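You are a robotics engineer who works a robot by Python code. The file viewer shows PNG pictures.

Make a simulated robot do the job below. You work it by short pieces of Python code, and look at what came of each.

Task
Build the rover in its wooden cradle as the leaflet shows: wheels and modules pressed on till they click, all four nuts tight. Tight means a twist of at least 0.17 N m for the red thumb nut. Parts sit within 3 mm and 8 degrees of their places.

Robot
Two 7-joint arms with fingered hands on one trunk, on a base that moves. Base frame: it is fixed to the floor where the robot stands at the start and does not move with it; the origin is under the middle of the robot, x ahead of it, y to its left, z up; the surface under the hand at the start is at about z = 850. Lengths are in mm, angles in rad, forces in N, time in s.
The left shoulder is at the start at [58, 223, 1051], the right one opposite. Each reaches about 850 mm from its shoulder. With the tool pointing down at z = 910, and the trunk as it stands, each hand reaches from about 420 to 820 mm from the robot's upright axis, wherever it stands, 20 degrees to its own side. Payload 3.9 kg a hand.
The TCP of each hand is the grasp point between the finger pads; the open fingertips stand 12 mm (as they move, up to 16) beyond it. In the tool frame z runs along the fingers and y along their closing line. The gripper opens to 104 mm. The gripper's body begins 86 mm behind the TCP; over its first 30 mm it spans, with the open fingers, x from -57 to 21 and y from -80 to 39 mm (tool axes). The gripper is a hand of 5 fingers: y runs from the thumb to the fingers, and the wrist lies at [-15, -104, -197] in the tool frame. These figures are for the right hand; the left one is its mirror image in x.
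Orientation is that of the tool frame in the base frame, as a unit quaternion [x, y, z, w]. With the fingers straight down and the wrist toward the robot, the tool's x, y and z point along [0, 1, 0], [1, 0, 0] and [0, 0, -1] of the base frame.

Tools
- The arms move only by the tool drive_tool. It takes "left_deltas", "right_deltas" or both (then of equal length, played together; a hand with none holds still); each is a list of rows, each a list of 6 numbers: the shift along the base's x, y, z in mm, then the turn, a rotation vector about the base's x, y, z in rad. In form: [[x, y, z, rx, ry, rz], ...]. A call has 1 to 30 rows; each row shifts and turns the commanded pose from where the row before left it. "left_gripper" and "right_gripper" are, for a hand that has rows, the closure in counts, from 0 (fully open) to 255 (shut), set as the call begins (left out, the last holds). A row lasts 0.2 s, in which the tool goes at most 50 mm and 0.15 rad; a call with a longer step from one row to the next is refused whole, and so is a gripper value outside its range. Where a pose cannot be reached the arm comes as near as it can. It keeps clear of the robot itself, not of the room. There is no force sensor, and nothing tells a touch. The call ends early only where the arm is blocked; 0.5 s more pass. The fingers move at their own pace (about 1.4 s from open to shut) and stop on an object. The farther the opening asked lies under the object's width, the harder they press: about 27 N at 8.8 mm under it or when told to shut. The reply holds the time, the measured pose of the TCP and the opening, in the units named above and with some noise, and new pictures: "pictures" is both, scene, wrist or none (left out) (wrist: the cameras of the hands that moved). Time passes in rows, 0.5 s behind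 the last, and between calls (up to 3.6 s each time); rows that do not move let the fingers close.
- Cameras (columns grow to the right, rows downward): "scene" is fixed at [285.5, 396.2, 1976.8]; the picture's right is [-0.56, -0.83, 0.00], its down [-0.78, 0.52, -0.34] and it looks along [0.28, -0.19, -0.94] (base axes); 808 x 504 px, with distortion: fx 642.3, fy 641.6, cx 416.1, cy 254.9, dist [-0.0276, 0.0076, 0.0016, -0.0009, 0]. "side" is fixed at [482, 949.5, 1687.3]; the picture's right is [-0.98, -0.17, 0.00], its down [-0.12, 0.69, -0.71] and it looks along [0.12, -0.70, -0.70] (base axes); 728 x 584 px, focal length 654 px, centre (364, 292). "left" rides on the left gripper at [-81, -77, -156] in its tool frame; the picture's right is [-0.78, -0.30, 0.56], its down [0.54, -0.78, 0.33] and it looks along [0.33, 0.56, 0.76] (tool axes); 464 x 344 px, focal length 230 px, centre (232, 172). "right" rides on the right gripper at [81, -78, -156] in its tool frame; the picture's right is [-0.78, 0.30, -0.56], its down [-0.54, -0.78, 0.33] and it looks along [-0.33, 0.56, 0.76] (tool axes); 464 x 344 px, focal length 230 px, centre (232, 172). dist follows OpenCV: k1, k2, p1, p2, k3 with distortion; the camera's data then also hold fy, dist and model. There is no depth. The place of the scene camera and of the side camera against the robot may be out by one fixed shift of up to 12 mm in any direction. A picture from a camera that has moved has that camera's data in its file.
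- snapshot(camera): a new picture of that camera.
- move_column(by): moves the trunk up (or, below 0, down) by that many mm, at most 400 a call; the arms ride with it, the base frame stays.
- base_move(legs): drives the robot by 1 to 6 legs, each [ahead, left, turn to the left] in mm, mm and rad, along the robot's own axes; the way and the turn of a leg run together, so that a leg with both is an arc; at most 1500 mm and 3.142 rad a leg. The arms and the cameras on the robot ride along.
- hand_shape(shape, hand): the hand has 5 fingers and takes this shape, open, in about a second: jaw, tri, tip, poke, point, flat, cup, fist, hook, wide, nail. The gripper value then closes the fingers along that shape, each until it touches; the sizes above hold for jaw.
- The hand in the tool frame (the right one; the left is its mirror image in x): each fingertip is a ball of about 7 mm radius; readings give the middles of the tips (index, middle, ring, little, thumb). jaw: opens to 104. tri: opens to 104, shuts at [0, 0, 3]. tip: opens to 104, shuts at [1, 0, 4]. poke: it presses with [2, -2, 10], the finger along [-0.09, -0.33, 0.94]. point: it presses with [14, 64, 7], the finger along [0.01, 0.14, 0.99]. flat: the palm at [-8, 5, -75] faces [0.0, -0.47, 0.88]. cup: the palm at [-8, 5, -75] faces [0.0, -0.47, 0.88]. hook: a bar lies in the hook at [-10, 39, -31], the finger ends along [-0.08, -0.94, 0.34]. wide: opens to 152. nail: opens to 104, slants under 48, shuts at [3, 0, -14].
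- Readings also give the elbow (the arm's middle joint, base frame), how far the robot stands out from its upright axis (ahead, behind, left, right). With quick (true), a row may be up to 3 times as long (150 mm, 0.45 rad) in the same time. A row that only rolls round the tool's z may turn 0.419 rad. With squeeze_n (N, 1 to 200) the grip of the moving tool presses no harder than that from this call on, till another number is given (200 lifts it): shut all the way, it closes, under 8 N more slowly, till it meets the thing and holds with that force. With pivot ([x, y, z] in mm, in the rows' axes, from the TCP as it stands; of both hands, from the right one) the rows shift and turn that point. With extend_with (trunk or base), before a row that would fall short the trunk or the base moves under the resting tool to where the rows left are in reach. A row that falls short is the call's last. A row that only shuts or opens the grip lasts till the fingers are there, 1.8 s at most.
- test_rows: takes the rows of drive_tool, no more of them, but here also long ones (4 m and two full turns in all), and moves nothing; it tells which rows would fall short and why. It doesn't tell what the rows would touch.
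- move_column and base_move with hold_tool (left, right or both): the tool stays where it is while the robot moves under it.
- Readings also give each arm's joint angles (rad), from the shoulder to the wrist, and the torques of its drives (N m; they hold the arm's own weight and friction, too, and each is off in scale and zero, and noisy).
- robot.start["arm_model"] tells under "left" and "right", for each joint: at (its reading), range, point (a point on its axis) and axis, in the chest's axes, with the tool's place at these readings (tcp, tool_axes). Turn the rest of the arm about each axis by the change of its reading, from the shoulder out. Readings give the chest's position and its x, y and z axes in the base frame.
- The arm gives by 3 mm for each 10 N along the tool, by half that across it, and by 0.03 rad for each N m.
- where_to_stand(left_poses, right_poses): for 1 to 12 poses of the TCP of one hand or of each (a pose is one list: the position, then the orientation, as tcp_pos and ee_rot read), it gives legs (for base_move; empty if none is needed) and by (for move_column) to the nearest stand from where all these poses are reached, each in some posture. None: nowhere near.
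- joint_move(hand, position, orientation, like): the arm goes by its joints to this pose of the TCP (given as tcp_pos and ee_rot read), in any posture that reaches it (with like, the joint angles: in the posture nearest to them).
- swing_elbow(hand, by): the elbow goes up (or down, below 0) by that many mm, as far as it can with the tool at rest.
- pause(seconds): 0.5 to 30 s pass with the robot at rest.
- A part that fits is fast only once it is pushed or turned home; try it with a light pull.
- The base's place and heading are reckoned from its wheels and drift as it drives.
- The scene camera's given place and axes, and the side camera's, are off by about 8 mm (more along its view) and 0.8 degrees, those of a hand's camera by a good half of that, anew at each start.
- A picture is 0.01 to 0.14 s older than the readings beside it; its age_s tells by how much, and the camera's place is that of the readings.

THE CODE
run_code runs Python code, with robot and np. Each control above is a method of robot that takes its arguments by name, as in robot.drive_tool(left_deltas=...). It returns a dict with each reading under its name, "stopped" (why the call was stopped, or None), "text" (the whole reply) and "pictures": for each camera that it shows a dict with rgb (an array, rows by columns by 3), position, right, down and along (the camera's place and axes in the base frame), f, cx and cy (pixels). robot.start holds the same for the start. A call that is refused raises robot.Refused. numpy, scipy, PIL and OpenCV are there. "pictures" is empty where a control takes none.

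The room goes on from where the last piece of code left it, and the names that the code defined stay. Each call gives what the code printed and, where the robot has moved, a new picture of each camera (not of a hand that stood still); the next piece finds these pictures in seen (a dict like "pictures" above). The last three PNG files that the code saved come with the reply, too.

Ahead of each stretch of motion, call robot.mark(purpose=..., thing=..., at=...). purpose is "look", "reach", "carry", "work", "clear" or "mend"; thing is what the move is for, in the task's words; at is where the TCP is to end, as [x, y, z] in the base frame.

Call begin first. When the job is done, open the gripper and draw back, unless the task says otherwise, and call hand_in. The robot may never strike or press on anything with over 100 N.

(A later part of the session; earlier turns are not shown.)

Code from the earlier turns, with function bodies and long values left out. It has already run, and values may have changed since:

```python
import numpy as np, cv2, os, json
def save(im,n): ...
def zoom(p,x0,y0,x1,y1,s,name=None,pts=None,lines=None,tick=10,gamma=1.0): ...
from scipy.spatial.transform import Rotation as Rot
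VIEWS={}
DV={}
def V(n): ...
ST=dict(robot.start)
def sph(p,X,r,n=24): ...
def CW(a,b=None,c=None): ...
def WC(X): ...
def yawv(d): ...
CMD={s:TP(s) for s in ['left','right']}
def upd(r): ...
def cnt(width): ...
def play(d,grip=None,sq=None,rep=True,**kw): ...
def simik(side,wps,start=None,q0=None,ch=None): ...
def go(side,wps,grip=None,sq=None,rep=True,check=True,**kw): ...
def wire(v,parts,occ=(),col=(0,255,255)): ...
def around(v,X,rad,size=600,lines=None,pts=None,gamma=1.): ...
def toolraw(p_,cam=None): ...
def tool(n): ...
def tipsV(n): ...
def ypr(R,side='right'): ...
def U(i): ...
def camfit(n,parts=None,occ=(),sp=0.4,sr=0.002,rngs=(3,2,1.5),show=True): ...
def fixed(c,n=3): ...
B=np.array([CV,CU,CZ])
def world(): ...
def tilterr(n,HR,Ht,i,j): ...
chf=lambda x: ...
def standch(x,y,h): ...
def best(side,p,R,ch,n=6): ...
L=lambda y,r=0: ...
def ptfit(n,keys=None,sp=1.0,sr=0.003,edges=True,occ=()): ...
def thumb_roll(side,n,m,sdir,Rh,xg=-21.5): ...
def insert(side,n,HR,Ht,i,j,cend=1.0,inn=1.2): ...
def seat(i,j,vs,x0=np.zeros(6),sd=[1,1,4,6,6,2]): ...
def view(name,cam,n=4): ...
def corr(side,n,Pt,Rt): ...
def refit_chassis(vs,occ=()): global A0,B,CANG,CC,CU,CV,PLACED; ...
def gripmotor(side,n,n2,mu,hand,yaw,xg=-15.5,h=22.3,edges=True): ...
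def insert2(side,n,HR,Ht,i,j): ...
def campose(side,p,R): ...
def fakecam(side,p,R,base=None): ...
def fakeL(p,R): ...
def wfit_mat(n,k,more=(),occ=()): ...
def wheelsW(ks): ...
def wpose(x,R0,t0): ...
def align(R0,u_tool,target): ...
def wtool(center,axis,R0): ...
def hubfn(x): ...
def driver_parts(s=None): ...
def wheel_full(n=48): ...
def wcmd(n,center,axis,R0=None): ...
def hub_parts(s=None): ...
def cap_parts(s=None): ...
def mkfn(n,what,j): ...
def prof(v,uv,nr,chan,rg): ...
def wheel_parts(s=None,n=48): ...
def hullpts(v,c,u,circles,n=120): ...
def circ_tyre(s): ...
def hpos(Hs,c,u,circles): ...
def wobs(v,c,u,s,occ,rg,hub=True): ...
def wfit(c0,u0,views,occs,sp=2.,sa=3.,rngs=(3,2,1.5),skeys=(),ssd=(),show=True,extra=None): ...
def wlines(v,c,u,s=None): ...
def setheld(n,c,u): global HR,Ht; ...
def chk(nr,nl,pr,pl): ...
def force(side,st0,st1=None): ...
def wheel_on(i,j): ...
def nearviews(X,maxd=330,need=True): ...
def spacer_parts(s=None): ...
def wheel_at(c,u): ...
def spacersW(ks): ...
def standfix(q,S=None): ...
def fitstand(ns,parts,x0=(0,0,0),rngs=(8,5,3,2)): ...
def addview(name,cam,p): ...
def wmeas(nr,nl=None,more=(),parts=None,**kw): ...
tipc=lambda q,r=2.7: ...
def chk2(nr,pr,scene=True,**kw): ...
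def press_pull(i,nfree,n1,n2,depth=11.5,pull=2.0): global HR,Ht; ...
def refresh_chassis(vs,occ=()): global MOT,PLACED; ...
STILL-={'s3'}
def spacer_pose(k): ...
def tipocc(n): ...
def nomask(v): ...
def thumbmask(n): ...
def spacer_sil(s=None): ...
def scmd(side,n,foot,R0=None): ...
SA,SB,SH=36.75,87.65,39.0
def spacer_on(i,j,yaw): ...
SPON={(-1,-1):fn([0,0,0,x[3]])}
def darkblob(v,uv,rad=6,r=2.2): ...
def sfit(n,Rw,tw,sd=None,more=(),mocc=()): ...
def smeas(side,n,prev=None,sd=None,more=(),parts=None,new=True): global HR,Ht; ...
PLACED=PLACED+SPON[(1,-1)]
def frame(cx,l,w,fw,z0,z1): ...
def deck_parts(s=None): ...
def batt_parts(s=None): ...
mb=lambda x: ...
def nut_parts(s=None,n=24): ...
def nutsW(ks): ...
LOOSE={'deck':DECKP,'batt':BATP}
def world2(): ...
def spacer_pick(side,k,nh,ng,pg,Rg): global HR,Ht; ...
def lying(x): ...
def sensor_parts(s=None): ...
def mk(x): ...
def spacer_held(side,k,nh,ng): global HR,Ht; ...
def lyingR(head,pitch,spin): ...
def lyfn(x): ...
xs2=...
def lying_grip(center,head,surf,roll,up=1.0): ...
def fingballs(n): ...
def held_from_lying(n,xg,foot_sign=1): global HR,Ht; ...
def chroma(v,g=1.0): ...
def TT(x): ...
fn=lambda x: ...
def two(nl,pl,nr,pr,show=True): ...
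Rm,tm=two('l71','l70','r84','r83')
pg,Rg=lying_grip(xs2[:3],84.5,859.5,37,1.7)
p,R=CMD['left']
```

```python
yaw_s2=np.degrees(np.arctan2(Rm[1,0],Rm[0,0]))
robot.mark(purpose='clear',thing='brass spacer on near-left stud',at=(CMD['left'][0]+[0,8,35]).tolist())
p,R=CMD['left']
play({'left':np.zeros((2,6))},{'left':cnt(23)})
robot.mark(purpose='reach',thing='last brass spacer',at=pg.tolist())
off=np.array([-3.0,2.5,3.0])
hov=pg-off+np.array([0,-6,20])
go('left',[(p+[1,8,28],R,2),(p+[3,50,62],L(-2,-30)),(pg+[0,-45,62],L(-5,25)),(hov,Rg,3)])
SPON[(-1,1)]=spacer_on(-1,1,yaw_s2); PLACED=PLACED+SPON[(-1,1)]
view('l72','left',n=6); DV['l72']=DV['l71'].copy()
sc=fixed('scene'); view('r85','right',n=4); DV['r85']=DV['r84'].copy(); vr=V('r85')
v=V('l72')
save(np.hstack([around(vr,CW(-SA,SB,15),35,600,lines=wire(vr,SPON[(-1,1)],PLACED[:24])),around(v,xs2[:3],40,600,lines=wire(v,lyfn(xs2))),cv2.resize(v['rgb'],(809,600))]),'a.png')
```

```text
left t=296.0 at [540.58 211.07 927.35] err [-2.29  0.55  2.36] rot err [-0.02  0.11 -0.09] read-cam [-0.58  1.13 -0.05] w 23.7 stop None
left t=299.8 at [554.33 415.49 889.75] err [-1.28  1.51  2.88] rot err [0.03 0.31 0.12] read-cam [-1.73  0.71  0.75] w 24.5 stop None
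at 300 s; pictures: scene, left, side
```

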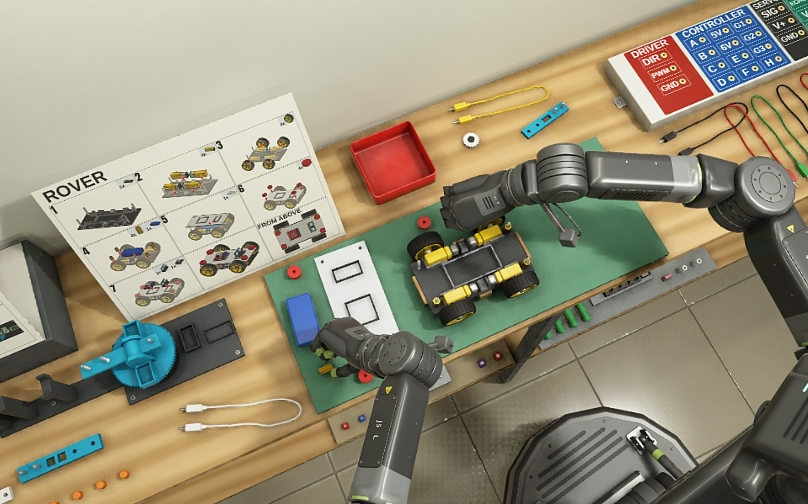

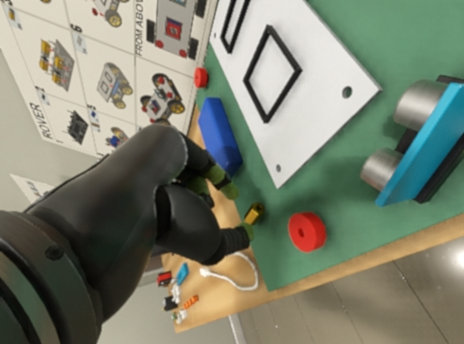

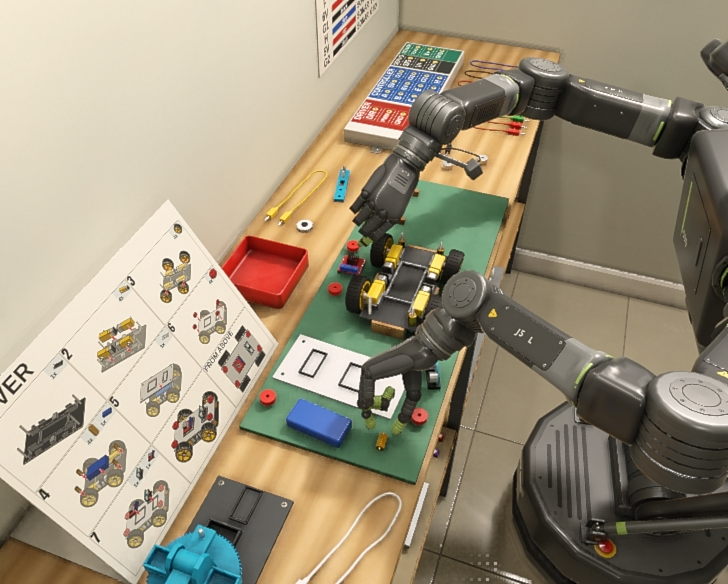

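```python
v=camfit('l72',parts=world2(),occ=tipocc('l72'),sp=2,sr=0.004)
sd_=fixed('side')
x=fitG(lyfn,xs2,[1.5,1.5,0.4,4,0.5,10],[v,sd_],occ=fingballs('l72'),masks=[thumbmask('l72'),None],rngs=(3,2,1.5))
x1=fitG(lyfn,xs2,[1.5,1.5,0.1,4,0.5,10],[v],occ=fingballs('l72'),masks=[thumbmask('l72')],rngs=(3,2,1.5))
print(tool('l72')[0]-CMD['left'][0], tipsV('l72')[[0,4]])
save(np.hstack([around(vr,CW(-SA,SB,15),35,600,lines=wire(vr,SPON[(-1,1)],PLACED[:24])),around(v,xs2[:3],35,600,lines=wire(v,lyfn(x1))+[sph(v,tipsV('l72')[0],6.5),sph(v,tipsV('l72')[4],8.3)],gamma=.7),around(sd_,xs2[:3],45,600,lines=wire(sd_,lyfn(x1))+[sph(sd_,tipsV('l72')[0],6.5),sph(sd_,tipsV('l72')[4],8.3)])]),'a.png')
save(zoom(v,0,0,464,344,3,lines=wire(v,world2(),tipocc('l72'))),'b.png')
```

```text
camfit l72 1510 med 0.23 tool shift [-1.1  -3.15  1.74]
fit [553.61 429.57 865.94  84.97   0.29  31.58] sd [0.19 0.29 0.21 1.22 0.48 2.02] [(86, 0.31), (81, 0.19)]
fit [552.63 429.92 865.41  86.4    0.29  43.88] sd [0.28 0.55 0.1  1.95 0.49 2.8 ] [(74, 0.49)]
[-3.21  0.77  4.62] [[570.87 415.95 887.11]
 [532.87 418.25 890.76]]
at 300 s; pictures: a.png, b.png
```

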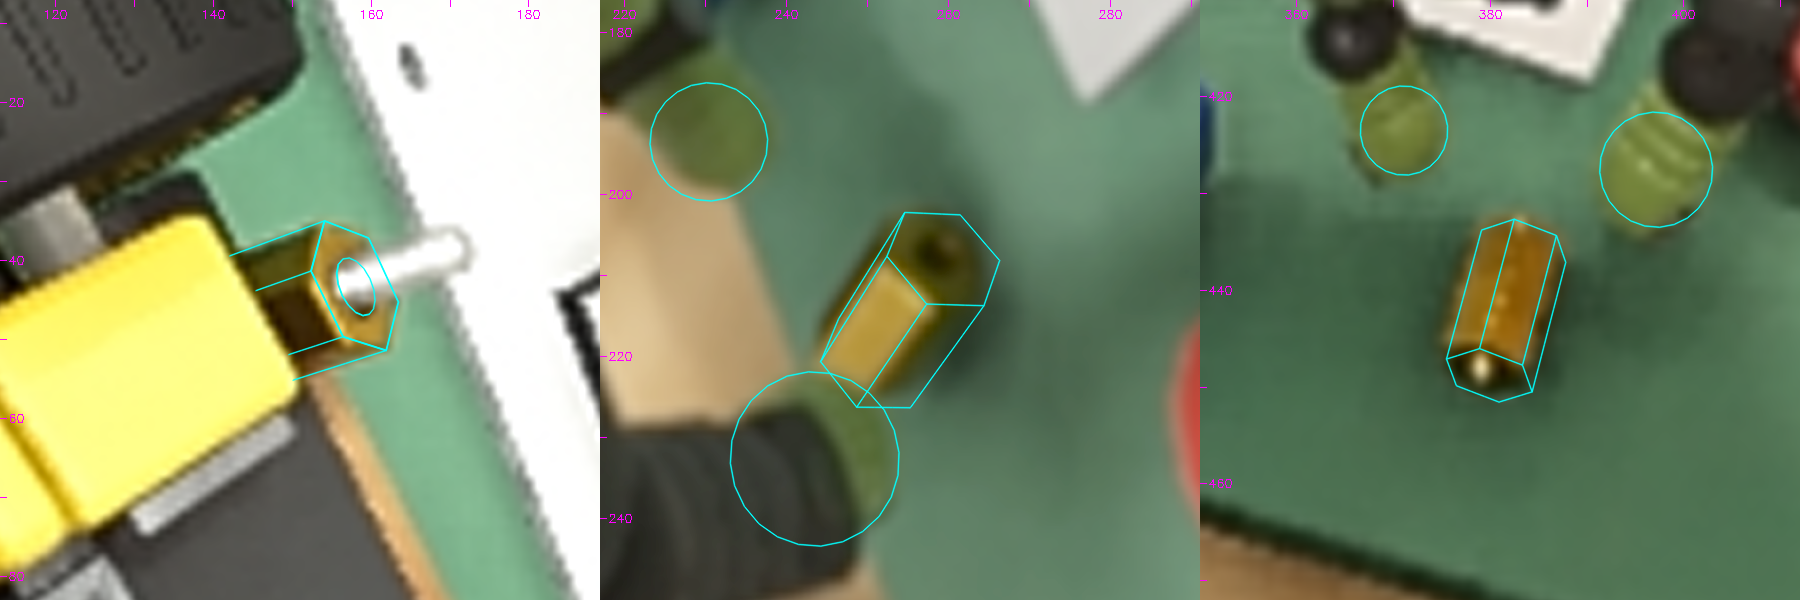

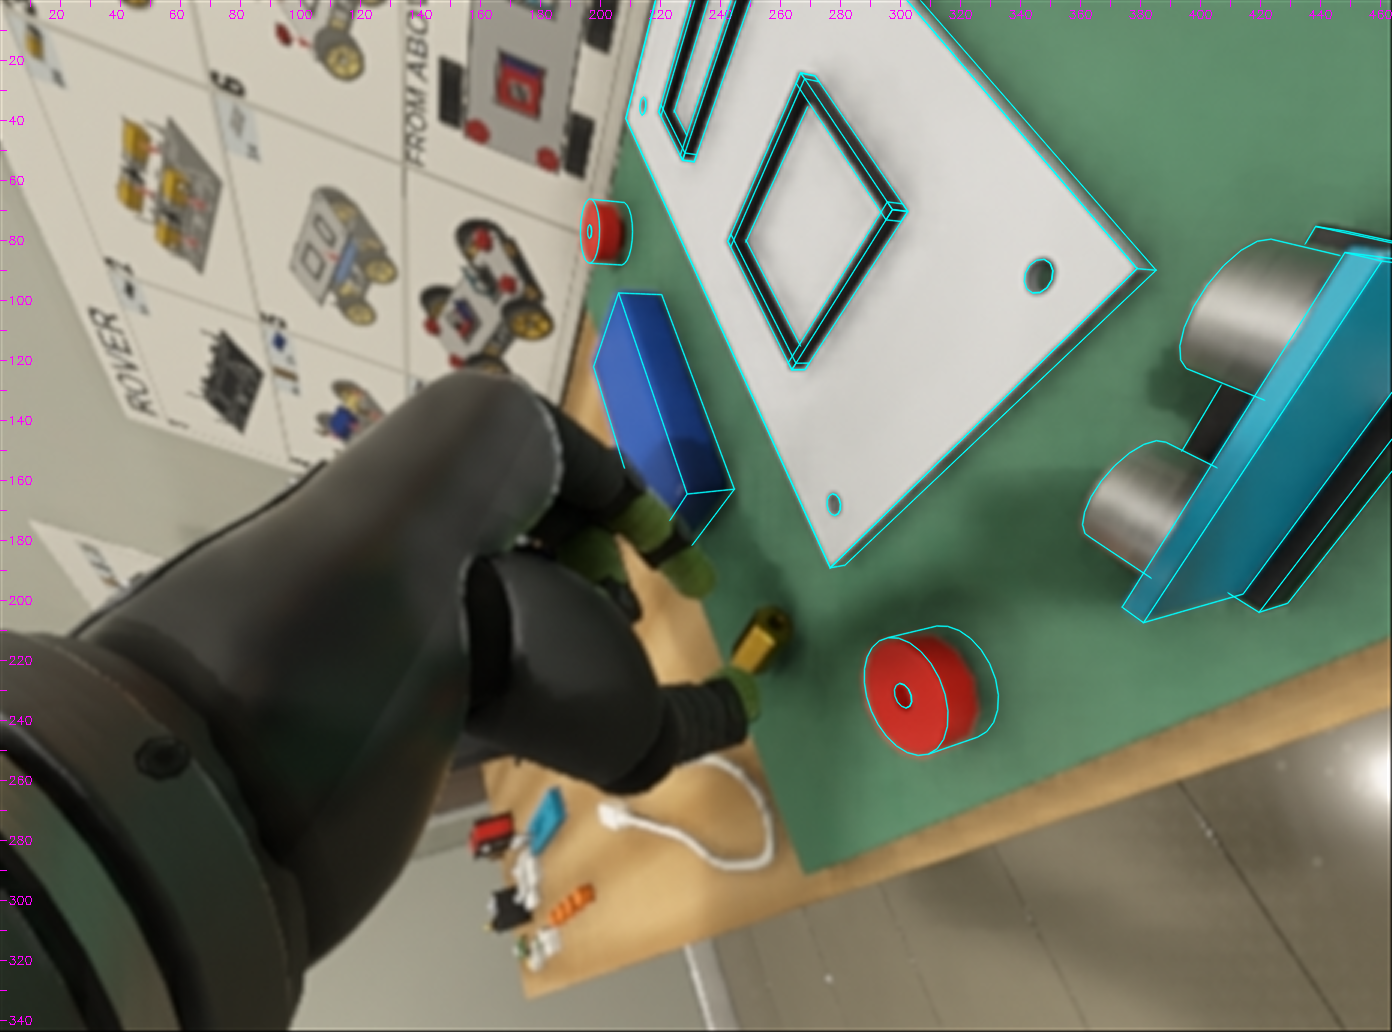

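```python
xs3=np.array([553.5,429.5,865.6,85.0,0.3,33])
pg,Rg=lying_grip(xs3[:3],85.0,859.5,37,1.9)
pc,Rc=corr('left','l72',pg,Rg)
print(np.array(ST['left_fingertips'])[[0,4]], pg+np.array(ST['left_fingertips'])[[0,4]]@Rg.T)
go('left',[(pc+[0,0,6],Rc,2),(pc+[0,0,1.0],Rc,2)],ease=False)
view('l73','left',n=6); DV['l73']=DV['l72'].copy()
v=camfit('l73',parts=[p for p in world2()],occ=tipocc('l73'),sp=2,sr=0.004); sd_=fixed('side'); T=tipsV('l73')
print(tool('l73')[0]-pg, T[[0,4]], force('left',VIEWS['l72']['st']))
save(np.hstack([around(v,xs3[:3],35,600,lines=wire(v,lyfn(xs3))+[sph(v,T[0],6.5),sph(v,T[4],8.3)],gamma=.7),around(sd_,xs3[:3],45,600,lines=wire(sd_,lyfn(xs3))+[sph(sd_,T[0],6.5),sph(sd_,T[4],8.3)])]),'a2.png')
```

```text
[[  0.3  18.5   4.4]
 [  0.2 -19.7   2.5]] [[571.24 424.19 865.77]
 [533.21 426.29 869.23]]
left t=300.9 at [554.88 422.5  871.56] err [-1.09  0.36  5.11] rot err [ 0.16 -0.31 -0.18] read-cam [-0.18  0.    1.14] w 24.5 stop None
camfit l73 1463 med 0.26 tool shift [-1.46 -2.65  2.25]
[-0.19 -0.65  3.74] [[571.1  423.47 869.65]
 [533.05 425.73 872.82]] [-1.25 -0.97 -4.79]
at 301 s; pictures: scene, left, side, a2.png
```

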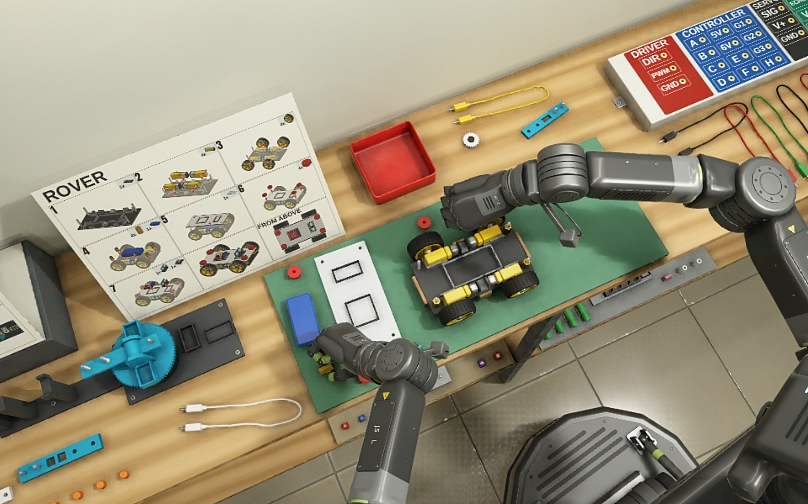

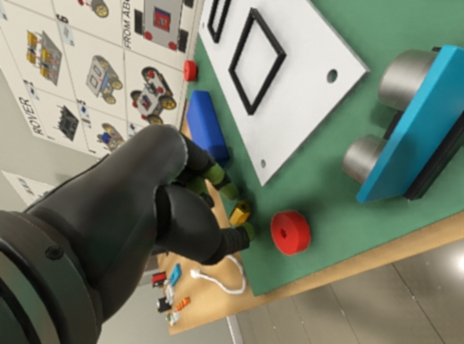

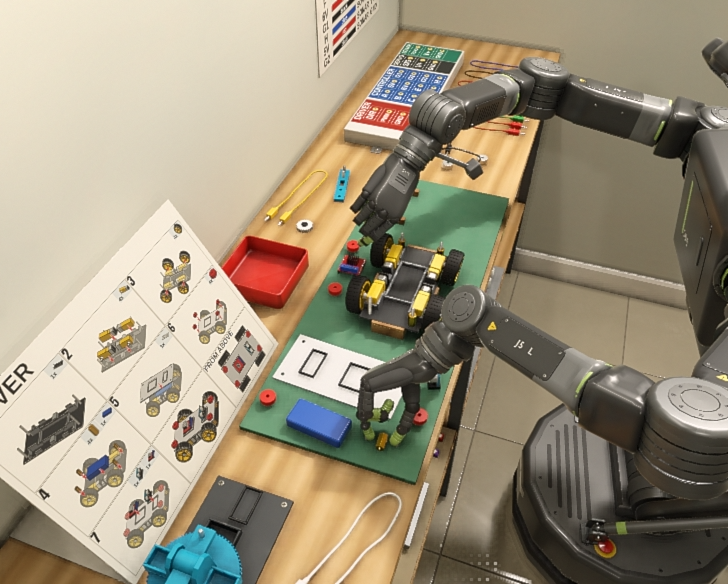

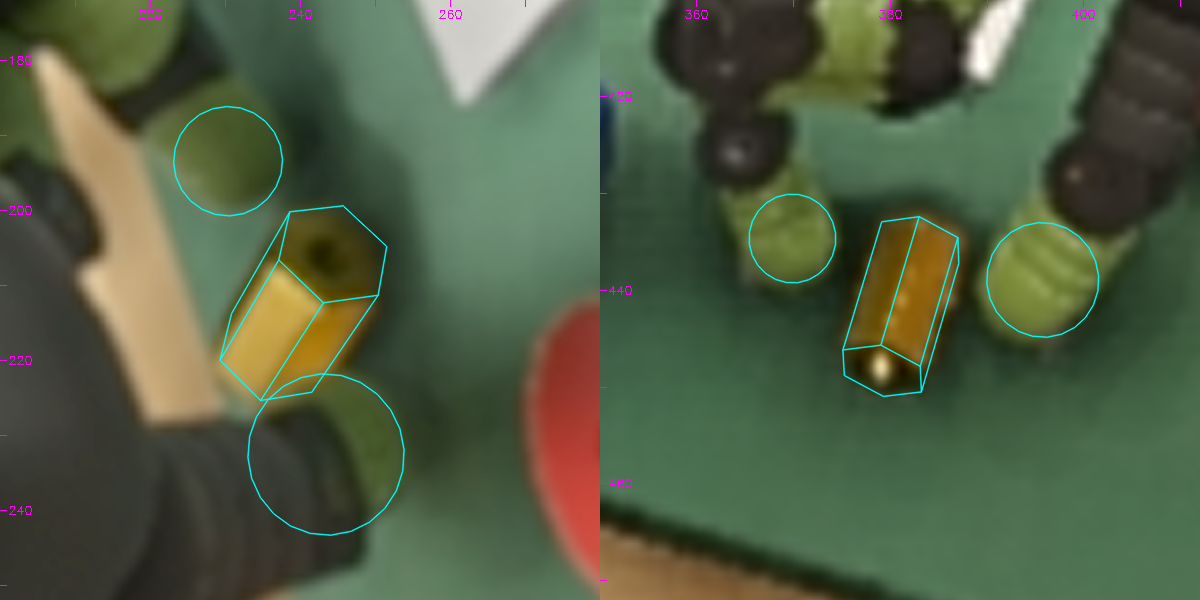

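```python
for n in ['l%d'%i for i in range(58,68)]:
    if n in VIEWS:
        T=tipsV(n); print(n,WC(T[0]),WC(T[4]),VIEWS[n]['st']['left_width'],np.round(ypr(tool(n)[1],'left')),tool(n)[0]-VIEWS[n]['cmd'][0])
print(tipsV('l73'), V('l73')['position'])
sd_=fixed('side',8); sc=fixed('scene',8); T=tipsV('l73')
save(np.hstack([around(sd_,xs3[:3]+[0,0,10],60,900,gamma=.7),around(sc,xs3[:3]+[0,0,10],70,900,gamma=.7)]),'a.png')
save(zoom(V('l73'),160,130,340,290,6,gamma=.6),'b.png')
```

```text
l58 [-33.3  131.07  -8.45] [-55.13 140.59  -7.9 ] 11.1 [-31.  -0.   0.] [-3.54  2.08  4.17]
l59 [-33.3  131.08  -8.44] [-55.13 140.6   -7.9 ] 11.9 [-31.  -0.   0.] [-3.53  2.09  4.18]
l60 [-28.02  85.75  58.32] [-48.91  97.19  57.98] 11.4 [-36.  -2.  -2.] [-3.69  2.38  3.33]
l61 [-29.48  87.38  49.22] [-44.4   96.33  49.99] 8.4 [-36.  -2.  -3.] [-3.63  3.11  4.06]
l62 [  5.86 107.93  28.02] [-13.53  79.26  29.  ] 20.5 [44.  0. 37.] [-2.07  1.43  5.23]
l63 [  4.2  109.3    6.65] [-17.7   81.77   9.93] 20.9 [43.  3. 37.] [-2.85  1.2   6.02]
l64 [  0.66 107.37   5.56] [-12.03  90.32  11.03] 4.2 [43.  3. 37.] [-2.    2.62  5.61]
l65 [ -0.75 105.12  29.68] [-13.81  88.43  34.06] 3.0 [43.  3. 37.] [-2.86  1.84  3.85]
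l66 [-28.14  89.8   58.64] [-50.23  89.52  57.14] 3.2 [  0.   0. -51.] [-4.23  3.68  3.28]
l67 [-26.86  87.66  54.75] [-48.81  86.65  55.69] 3.2 [  0.   4. -50.] [-3.61  2.97  2.55]
[[571.1  423.47 869.65]
 [548.5  401.42 917.04]
 [546.98 409.86 933.08]
 [547.24 415.29 945.63]
 [533.05 425.73 872.82]] [460.91 271.09 956.52]
at 301 s; pictures: a.png, b.png
```

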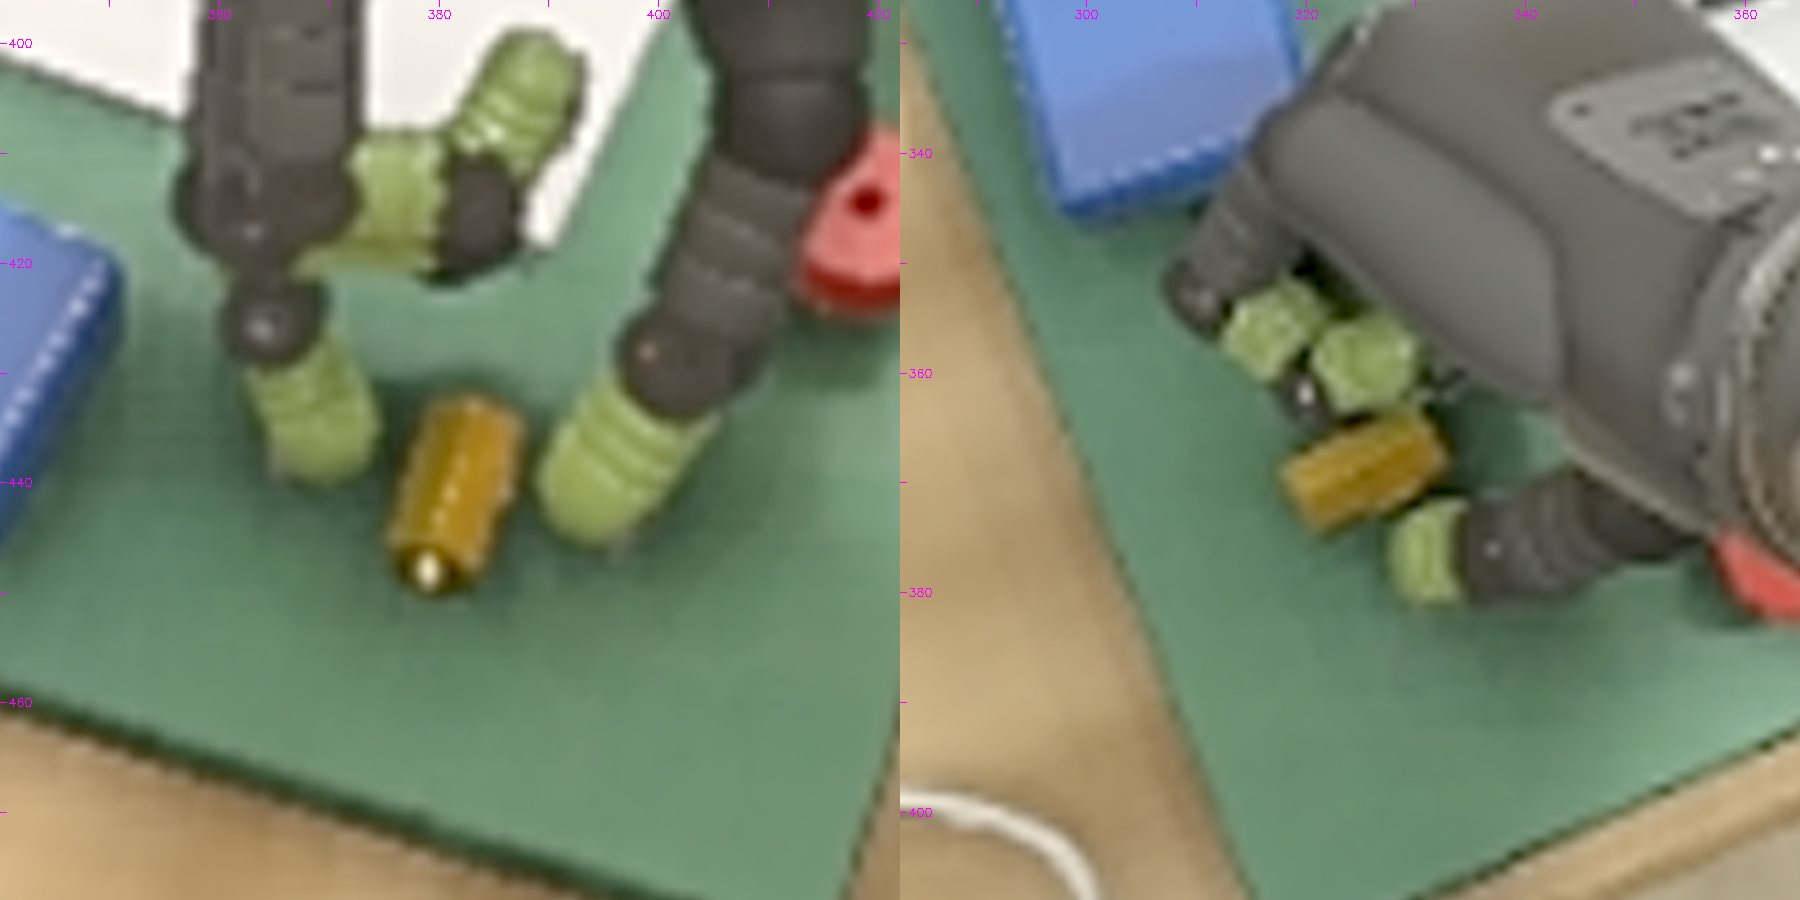

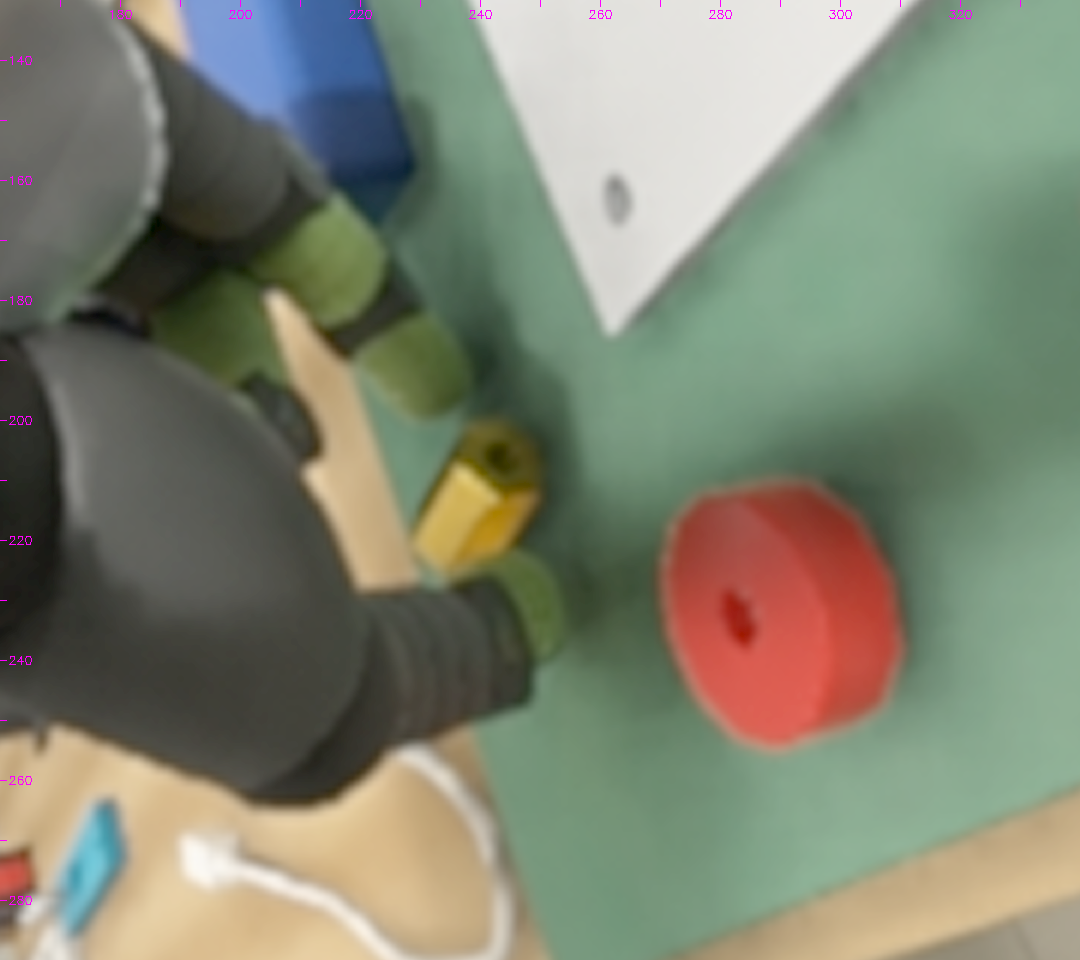

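```python
p,R=CMD['left']
go('left',[(p+[0,0.3,-3],R,2)],ease=False)
view('l74','left',n=6); DV['l74']=DV['l73'].copy()
v=camfit('l74',parts=[p for p in world2()],occ=tipocc('l74'),sp=2,sr=0.004); sd_=fixed('side',6); T=tipsV('l74')
print(tool('l74')[0]-pg, T[[0,4]], force('left',VIEWS['l72']['st']),force('left',VIEWS['l73']['st']),np.array(ST['left_fingertips'])[[0,4]])
save(np.hstack([around(v,xs3[:3],35,600,lines=wire(v,lyfn(xs3))+[sph(v,T[0],6.5),sph(v,T[4],8.3)],gamma=.7),around(sd_,xs3[:3],45,600,lines=wire(sd_,lyfn(xs3))+[sph(sd_,T[0],6.5),sph(sd_,T[4],8.3)])]),'a2.png')
```

```text
left t=301.7 at [555.7  423.13 871.22] err [-0.27  0.69  7.77] rot err [ 0.13 -0.59 -0.27] read-cam [-1.2  -0.33  0.38] w 22.9 stop None
camfit l74 1478 med 0.24 tool shift [-1.42 -3.43  2.31]
[ 0.67 -0.8   3.46] [[570.07 423.35 869.59]
 [533.91 425.59 872.42]] [ -0.05  -0.57 -10.15] [ 1.21  0.4  -5.37] [[  0.2  16.6   4.3]
 [  0.2 -19.7   2.5]]
at 302 s; pictures: scene, side, a2.png
```

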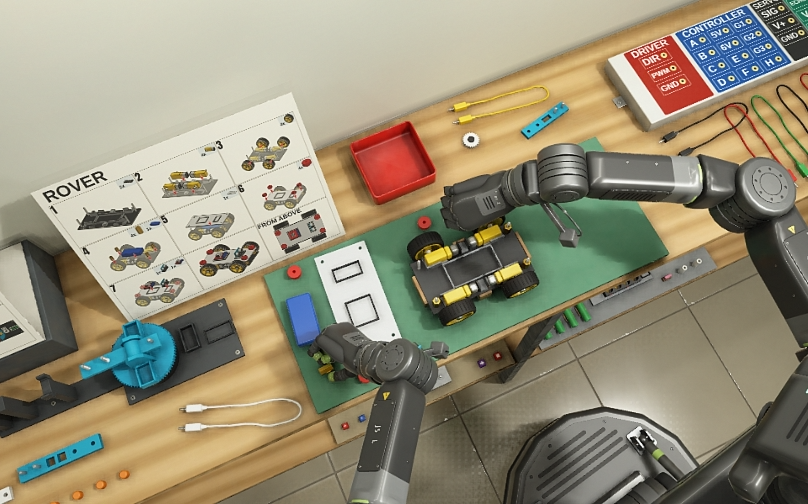

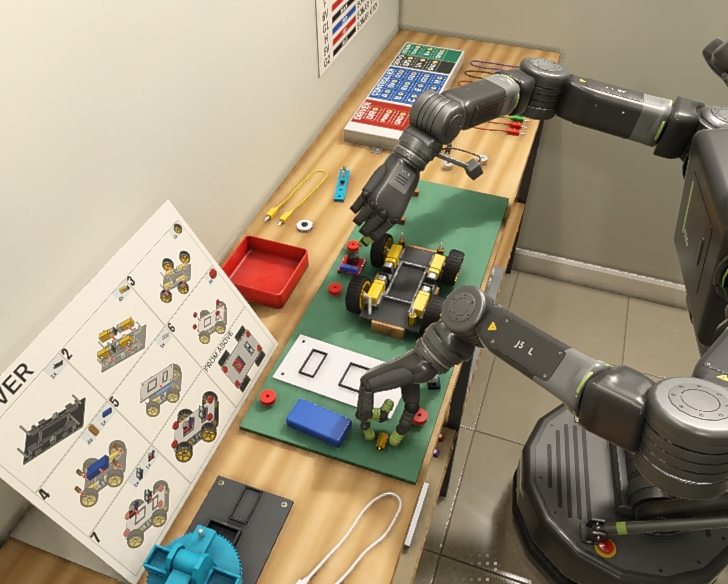

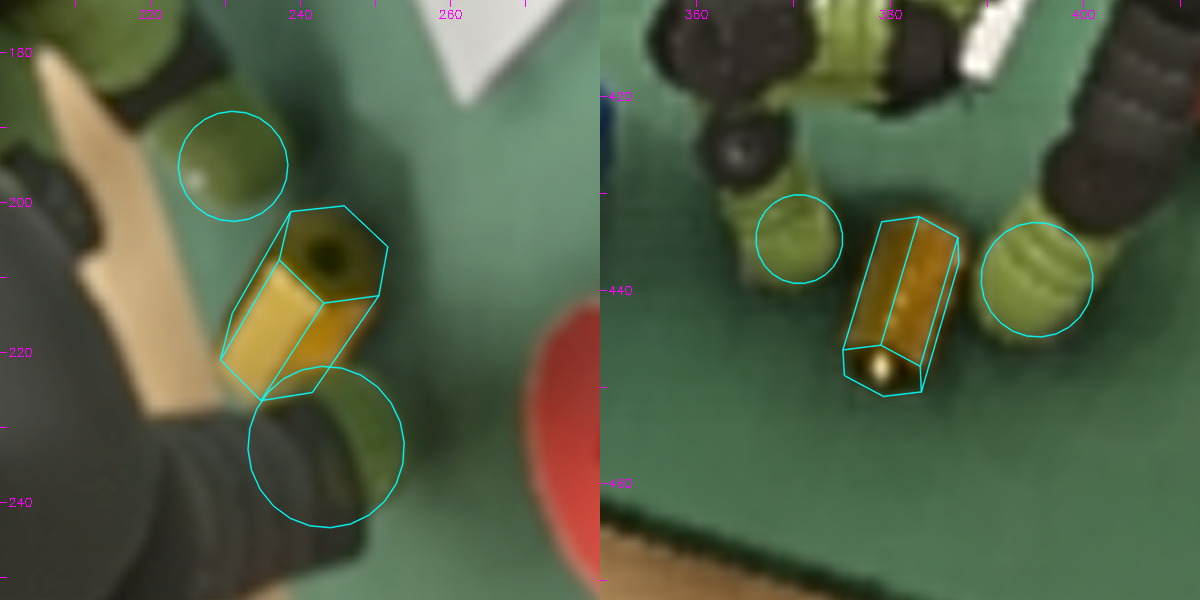

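```python
p,R=CMD['left']; T=tipsV('l74')
piv=p+(T[0]-tool('l74')[0])
D=Rot.from_rotvec(np.radians(-3.2)*yawv(85)).as_matrix()
p2=piv+D@(p-piv)+[0.3,0.3,3.6]; R2=D@R
print('thumb moves',D@(T[4]-T[0])-(T[4]-T[0]))
go('left',[(p2,R2,2)],ease=False)
print(force('left',VIEWS['l72']['st']),np.array(ST['left_fingertips'])[[0,4]])
play({'left':np.zeros((1,6))},{'left':255},sq=7.5)
view('l75','left',n=6); DV['l75']=DV['l74'].copy()
v=camfit('l75',parts=[p for p in world2()],occ=tipocc('l75'),sp=2,sr=0.004); sd_=fixed('side',6); T=tipsV('l75')
print(tool('l75')[0]-pg, T[[0,4]], force('left',VIEWS['l72']['st']),np.array(ST['left_fingertips'])[[0,4]],ST['left_width'])
xg=fitG(lyfn,xs3,[1.5,1.5,1,6,4,20],[v,sd_],occ=fingballs('l75'),masks=[thumbmask('l75'),None],rngs=(3,2,1.5))
save(np.hstack([around(v,xs3[:3],30,600,lines=wire(v,lyfn(xg))+[sph(v,T[0],6.5),sph(v,T[4],8.3)],gamma=.7),around(v,xs3[:3],30,600,gamma=.7),around(sd_,xs3[:3],40,600,lines=wire(sd_,lyfn(xg))+[sph(sd_,T[0],6.5),sph(sd_,T[4],8.3)])]),'a2.png')
```

```text
thumb moves [-0.1   0.01 -2.03]
left t=302.7 at [555.06 422.61 870.63] err [-1.02 -0.15  4.51] rot err [ 0.04 -0.2  -0.25] read-cam [-1.16  0.09  0.67] w 25.4 stop None
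[ 0.89  0.82 -5.91] [[  0.8  17.5   3.6]
 [  0.8 -19.2   2.6]]
left t=303.4 at [556.62 421.32 869.91] err [ 0.54 -1.44  3.78] rot err [ 0.03 -0.32 -0.37] read-cam [-0.12  2.28  1.39] w 19.3 stop None
camfit l75 1441 med 0.24 tool shift [-2.38 -1.08  2.51]
[ 0.63 -0.26  2.35] [[566.97 422.47 869.63]
 [542.45 424.68 871.66]] [-3.09 -0.5  -4.49] [[ -0.9  13.5   3. ]
 [  0.4 -11.1   1.1]] 19.3
fit [555.83 428.45 865.82  89.08  -2.31  33.14] sd [0.28 0.49 0.29 1.89 2.01 3.08] [(36, 0.17), (63, 0.47)]
at 303 s; pictures: scene, left, side, a2.png
```

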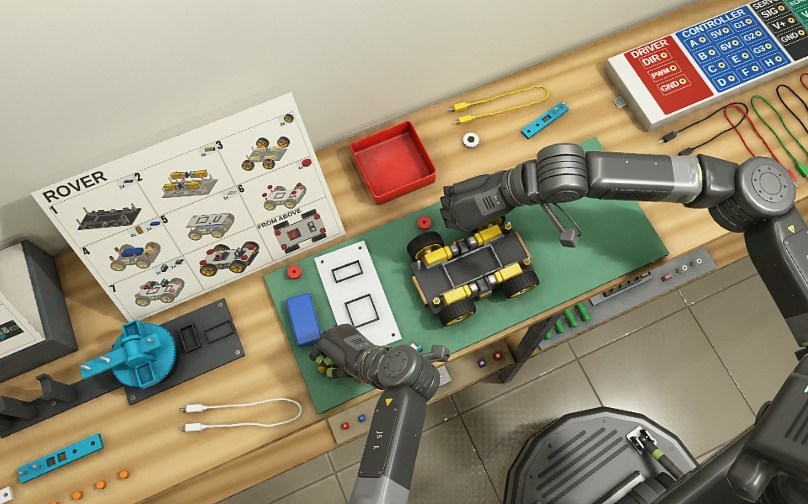

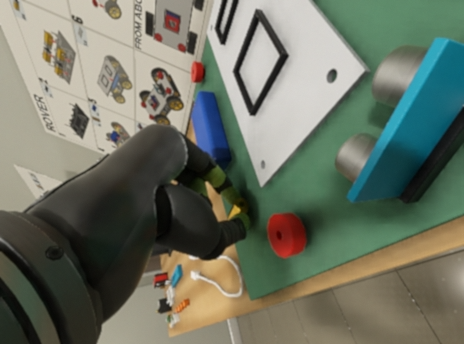

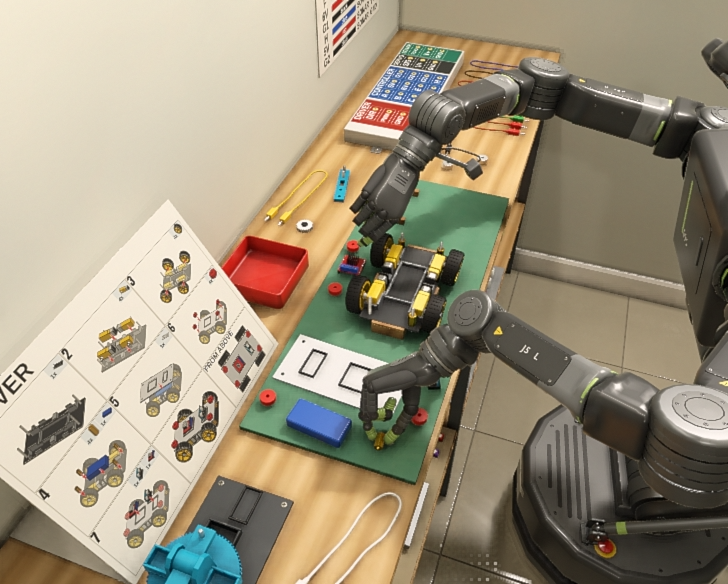

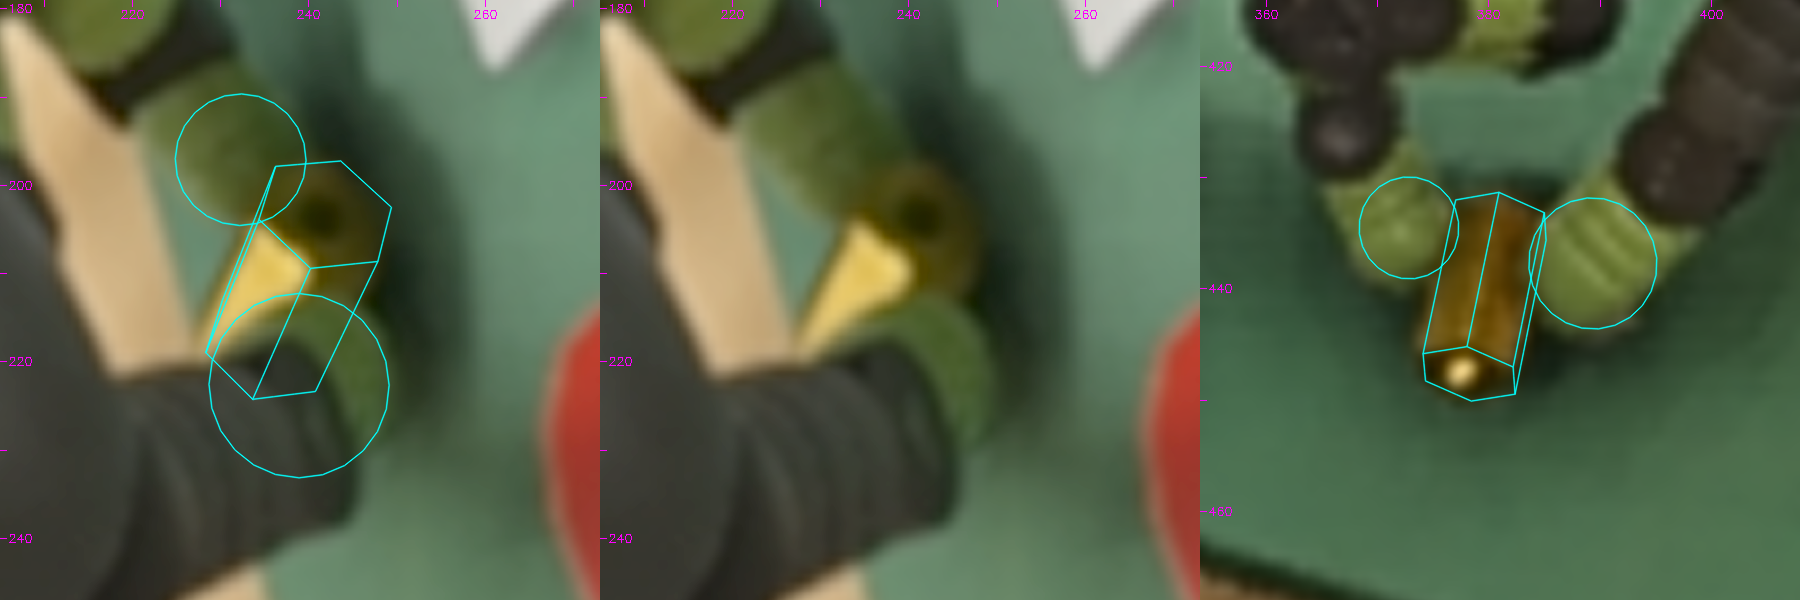

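```python
robot.mark(purpose='carry',thing='last brass spacer to far-left stud',at=CW(SA,SB,45).tolist())
r=upd(robot.snapshot(camera='left')); print(ST['left_width'],np.array(ST['left_fingertips'])[[0,4]])
p,R=CMD['left']
go('left',[(p+[0,0,4],R,1),(p+[0,-2,22],R,3)],ease=False)
view('l76','left',n=6); DV['l76']=DV['l75'].copy()
v=camfit('l76',parts=[p for p in world2()],occ=tipocc('l76'),sp=2,sr=0.004); sd_=fixed('side',6); T=tipsV('l76')
x0=xg.copy(); x0[:3]+=tool('l76')[0]-tool('l75')[0]
print(T[[0,4]],np.array(ST['left_fingertips'])[[0,4]],ST['left_width'])
xh=fitG(lyfn,x0,[1.5,1.5,2,6,6,20],[v,sd_],occ=fingballs('l76'),masks=[thumbmask('l76'),None],rngs=(3,2,1.5))
save(np.hstack([around(v,xh[:3],30,600,lines=wire(v,lyfn(xh))+[sph(v,T[0],6.5),sph(v,T[4],8.3)],gamma=.7),around(v,xh[:3],30,600,gamma=.7),around(sd_,xh[:3],40,600,lines=wire(sd_,lyfn(xh))+[sph(sd_,T[0],6.5),sph(sd_,T[4],8.3)])]),'a2.png')
```

```text
19.3 [[ -0.9  13.5   3. ]
 [  0.4 -11.1   1.1]]
left t=304.8 at [554.44 422.53 890.41] err [-1.64  1.77  2.28] rot err [-0.03 -0.06 -0.24] read-cam [-1.84 -0.03  0.49] w 3.0 stop None
camfit l76 1275 med 0.28 tool shift [-0.88 -1.79  0.04]
[[561.74 423.5  886.73]
 [543.91 426.27 887.88]] [[-1.3  8.9  3.8]
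 [ 0.3 -9.1  3.3]] 3.0
fit [555.69 428.66 883.97  78.44  -0.33  22.71] sd [0.52 1.01 0.76 2.97 4.38 5.05] [(10, 0.65), (43, 0.31)]
at 305 s; pictures: scene, left, side, a2.png
```

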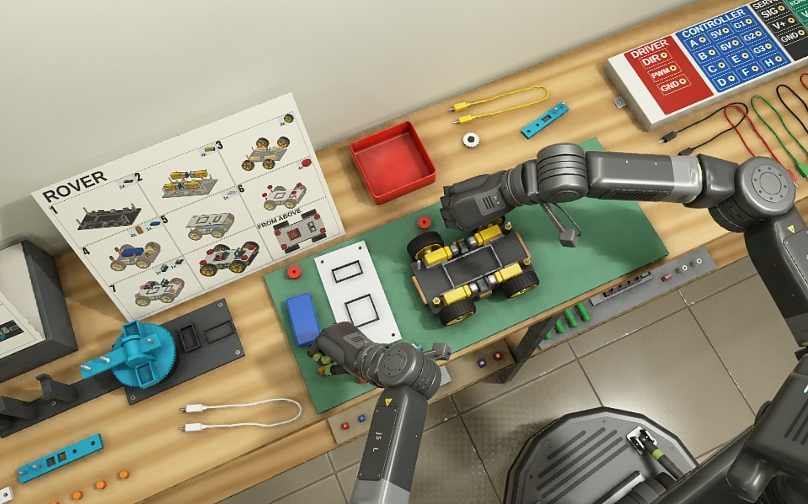

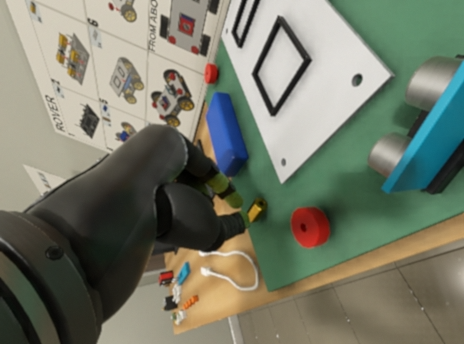

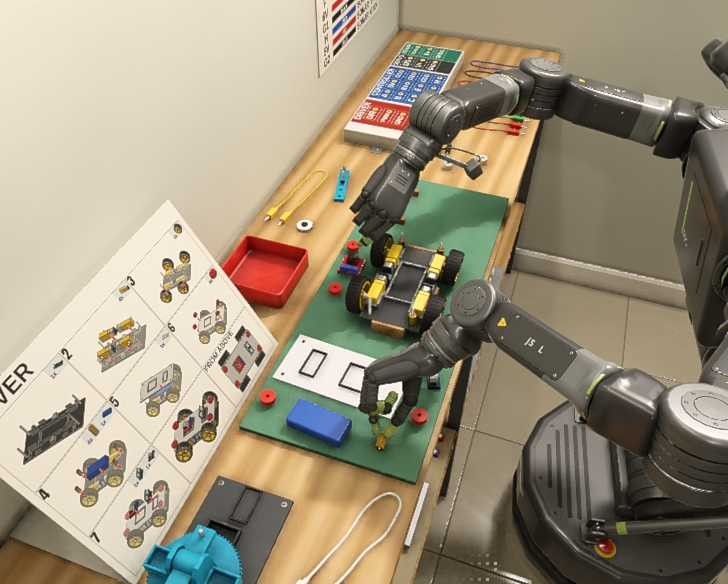

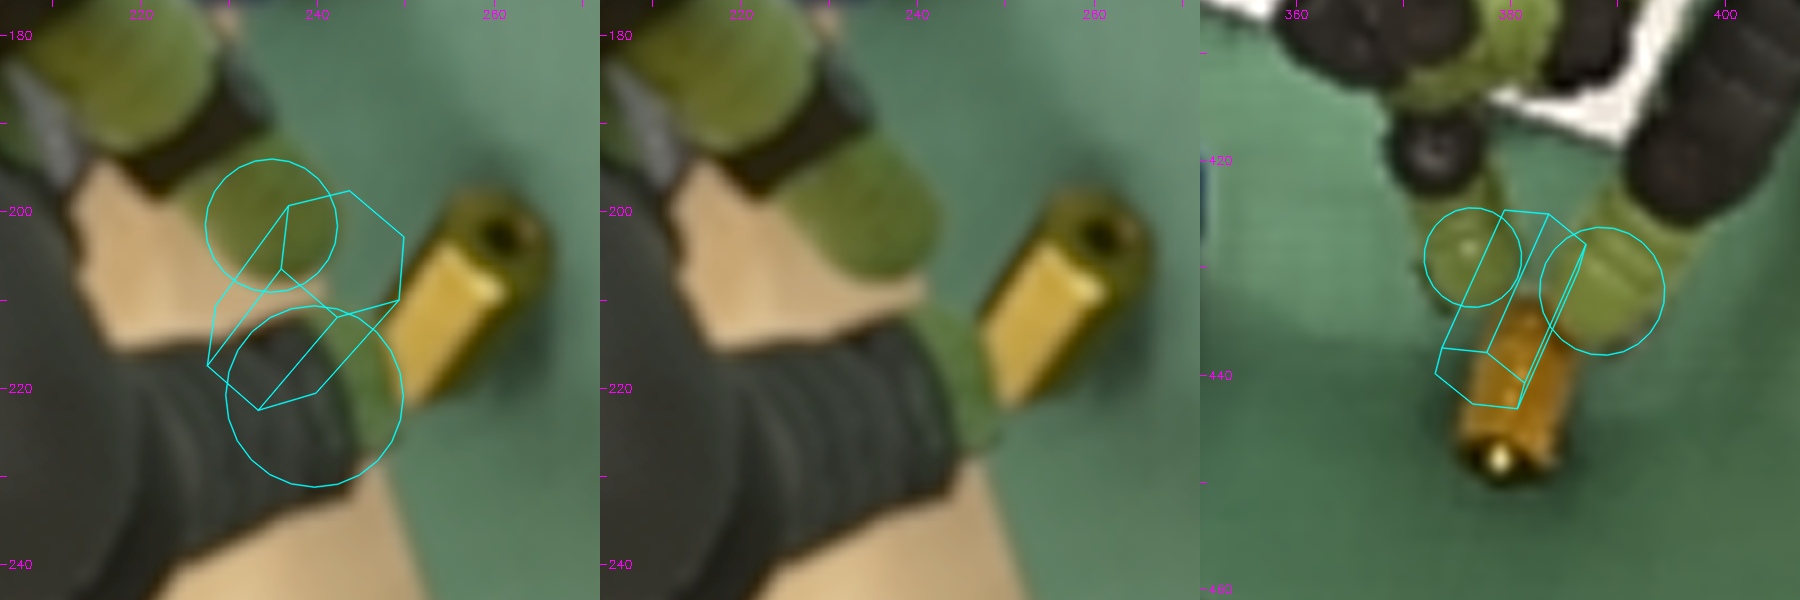

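```python
v=V('l76'); sd_=fixed('side',6); sc=fixed('scene',6)
x4=fitG(lyfn,[555,428.5,865.8,87,0,33],[2,2,0.4,6,0.5,6],[v,sd_],occ=fingballs('l76'),masks=[thumbmask('l76'),None],rngs=(3,2,1.5))
T=tipsV('l76')
save(np.hstack([around(v,x4[:3],25,600,lines=wire(v,lyfn(x4)),gamma=.7),around(sd_,x4[:3],30,600,lines=wire(sd_,lyfn(x4))+[sph(sd_,T[0],6.5),sph(sd_,T[4],8.3)]),around(sc,x4[:3],30,600,lines=wire(sc,lyfn(x4))+[sph(sc,T[0],6.5),sph(sc,T[4],8.3)])]),'a2.png')
for n in ['l72','l73','l74','l75','l76']: print(n,VIEWS[n]['cmd'][0],toolraw(VIEWS[n],'left')[0],tool(n)[0],np.array(VIEWS[n]['st']['left_tcp_pos']),np.round(VIEWS[n]['st']['left_joint angles'],2))
```

```text
fit [554.33 429.45 866.08  85.99   0.08  31.04] sd [0.21 0.31 0.21 1.19 0.48 1.8 ] [(93, 0.23), (64, 0.23)]
l72 [555.61 413.98 886.87] [553.51 417.9  889.75] [552.41 414.75 891.49] [552.6 416.2 890.5] [ 2.17  0.99 -2.07  1.88  0.9  -1.33  0.67]
l73 [555.97 422.14 866.45] [554.04 424.91 871.56] [552.58 422.26 873.81] [554.7 422.5 872.7] [ 2.15  1.01 -2.1   1.87  0.85 -1.28  0.7 ]
l74 [555.97 422.44 863.45] [554.85 425.54 871.22] [553.43 422.11 873.53] [554.5 422.8 871.6] [ 2.14  1.01 -2.1   1.87  0.84 -1.28  0.71]
l75 [556.07 422.76 866.12] [555.78 423.73 869.91] [553.4  422.66 872.42] [556.5 423.6 871.3] [ 2.13  1.03 -2.1   1.91  0.78 -1.27  0.76]
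l76 [556.07 420.76 888.12] [553.59 424.94 890.41] [552.71 423.15 890.45] [552.6 422.5 890.9] [ 2.17  1.04 -2.08  1.92  0.82 -1.3   0.71]
at 305 s; pictures: a2.png
```

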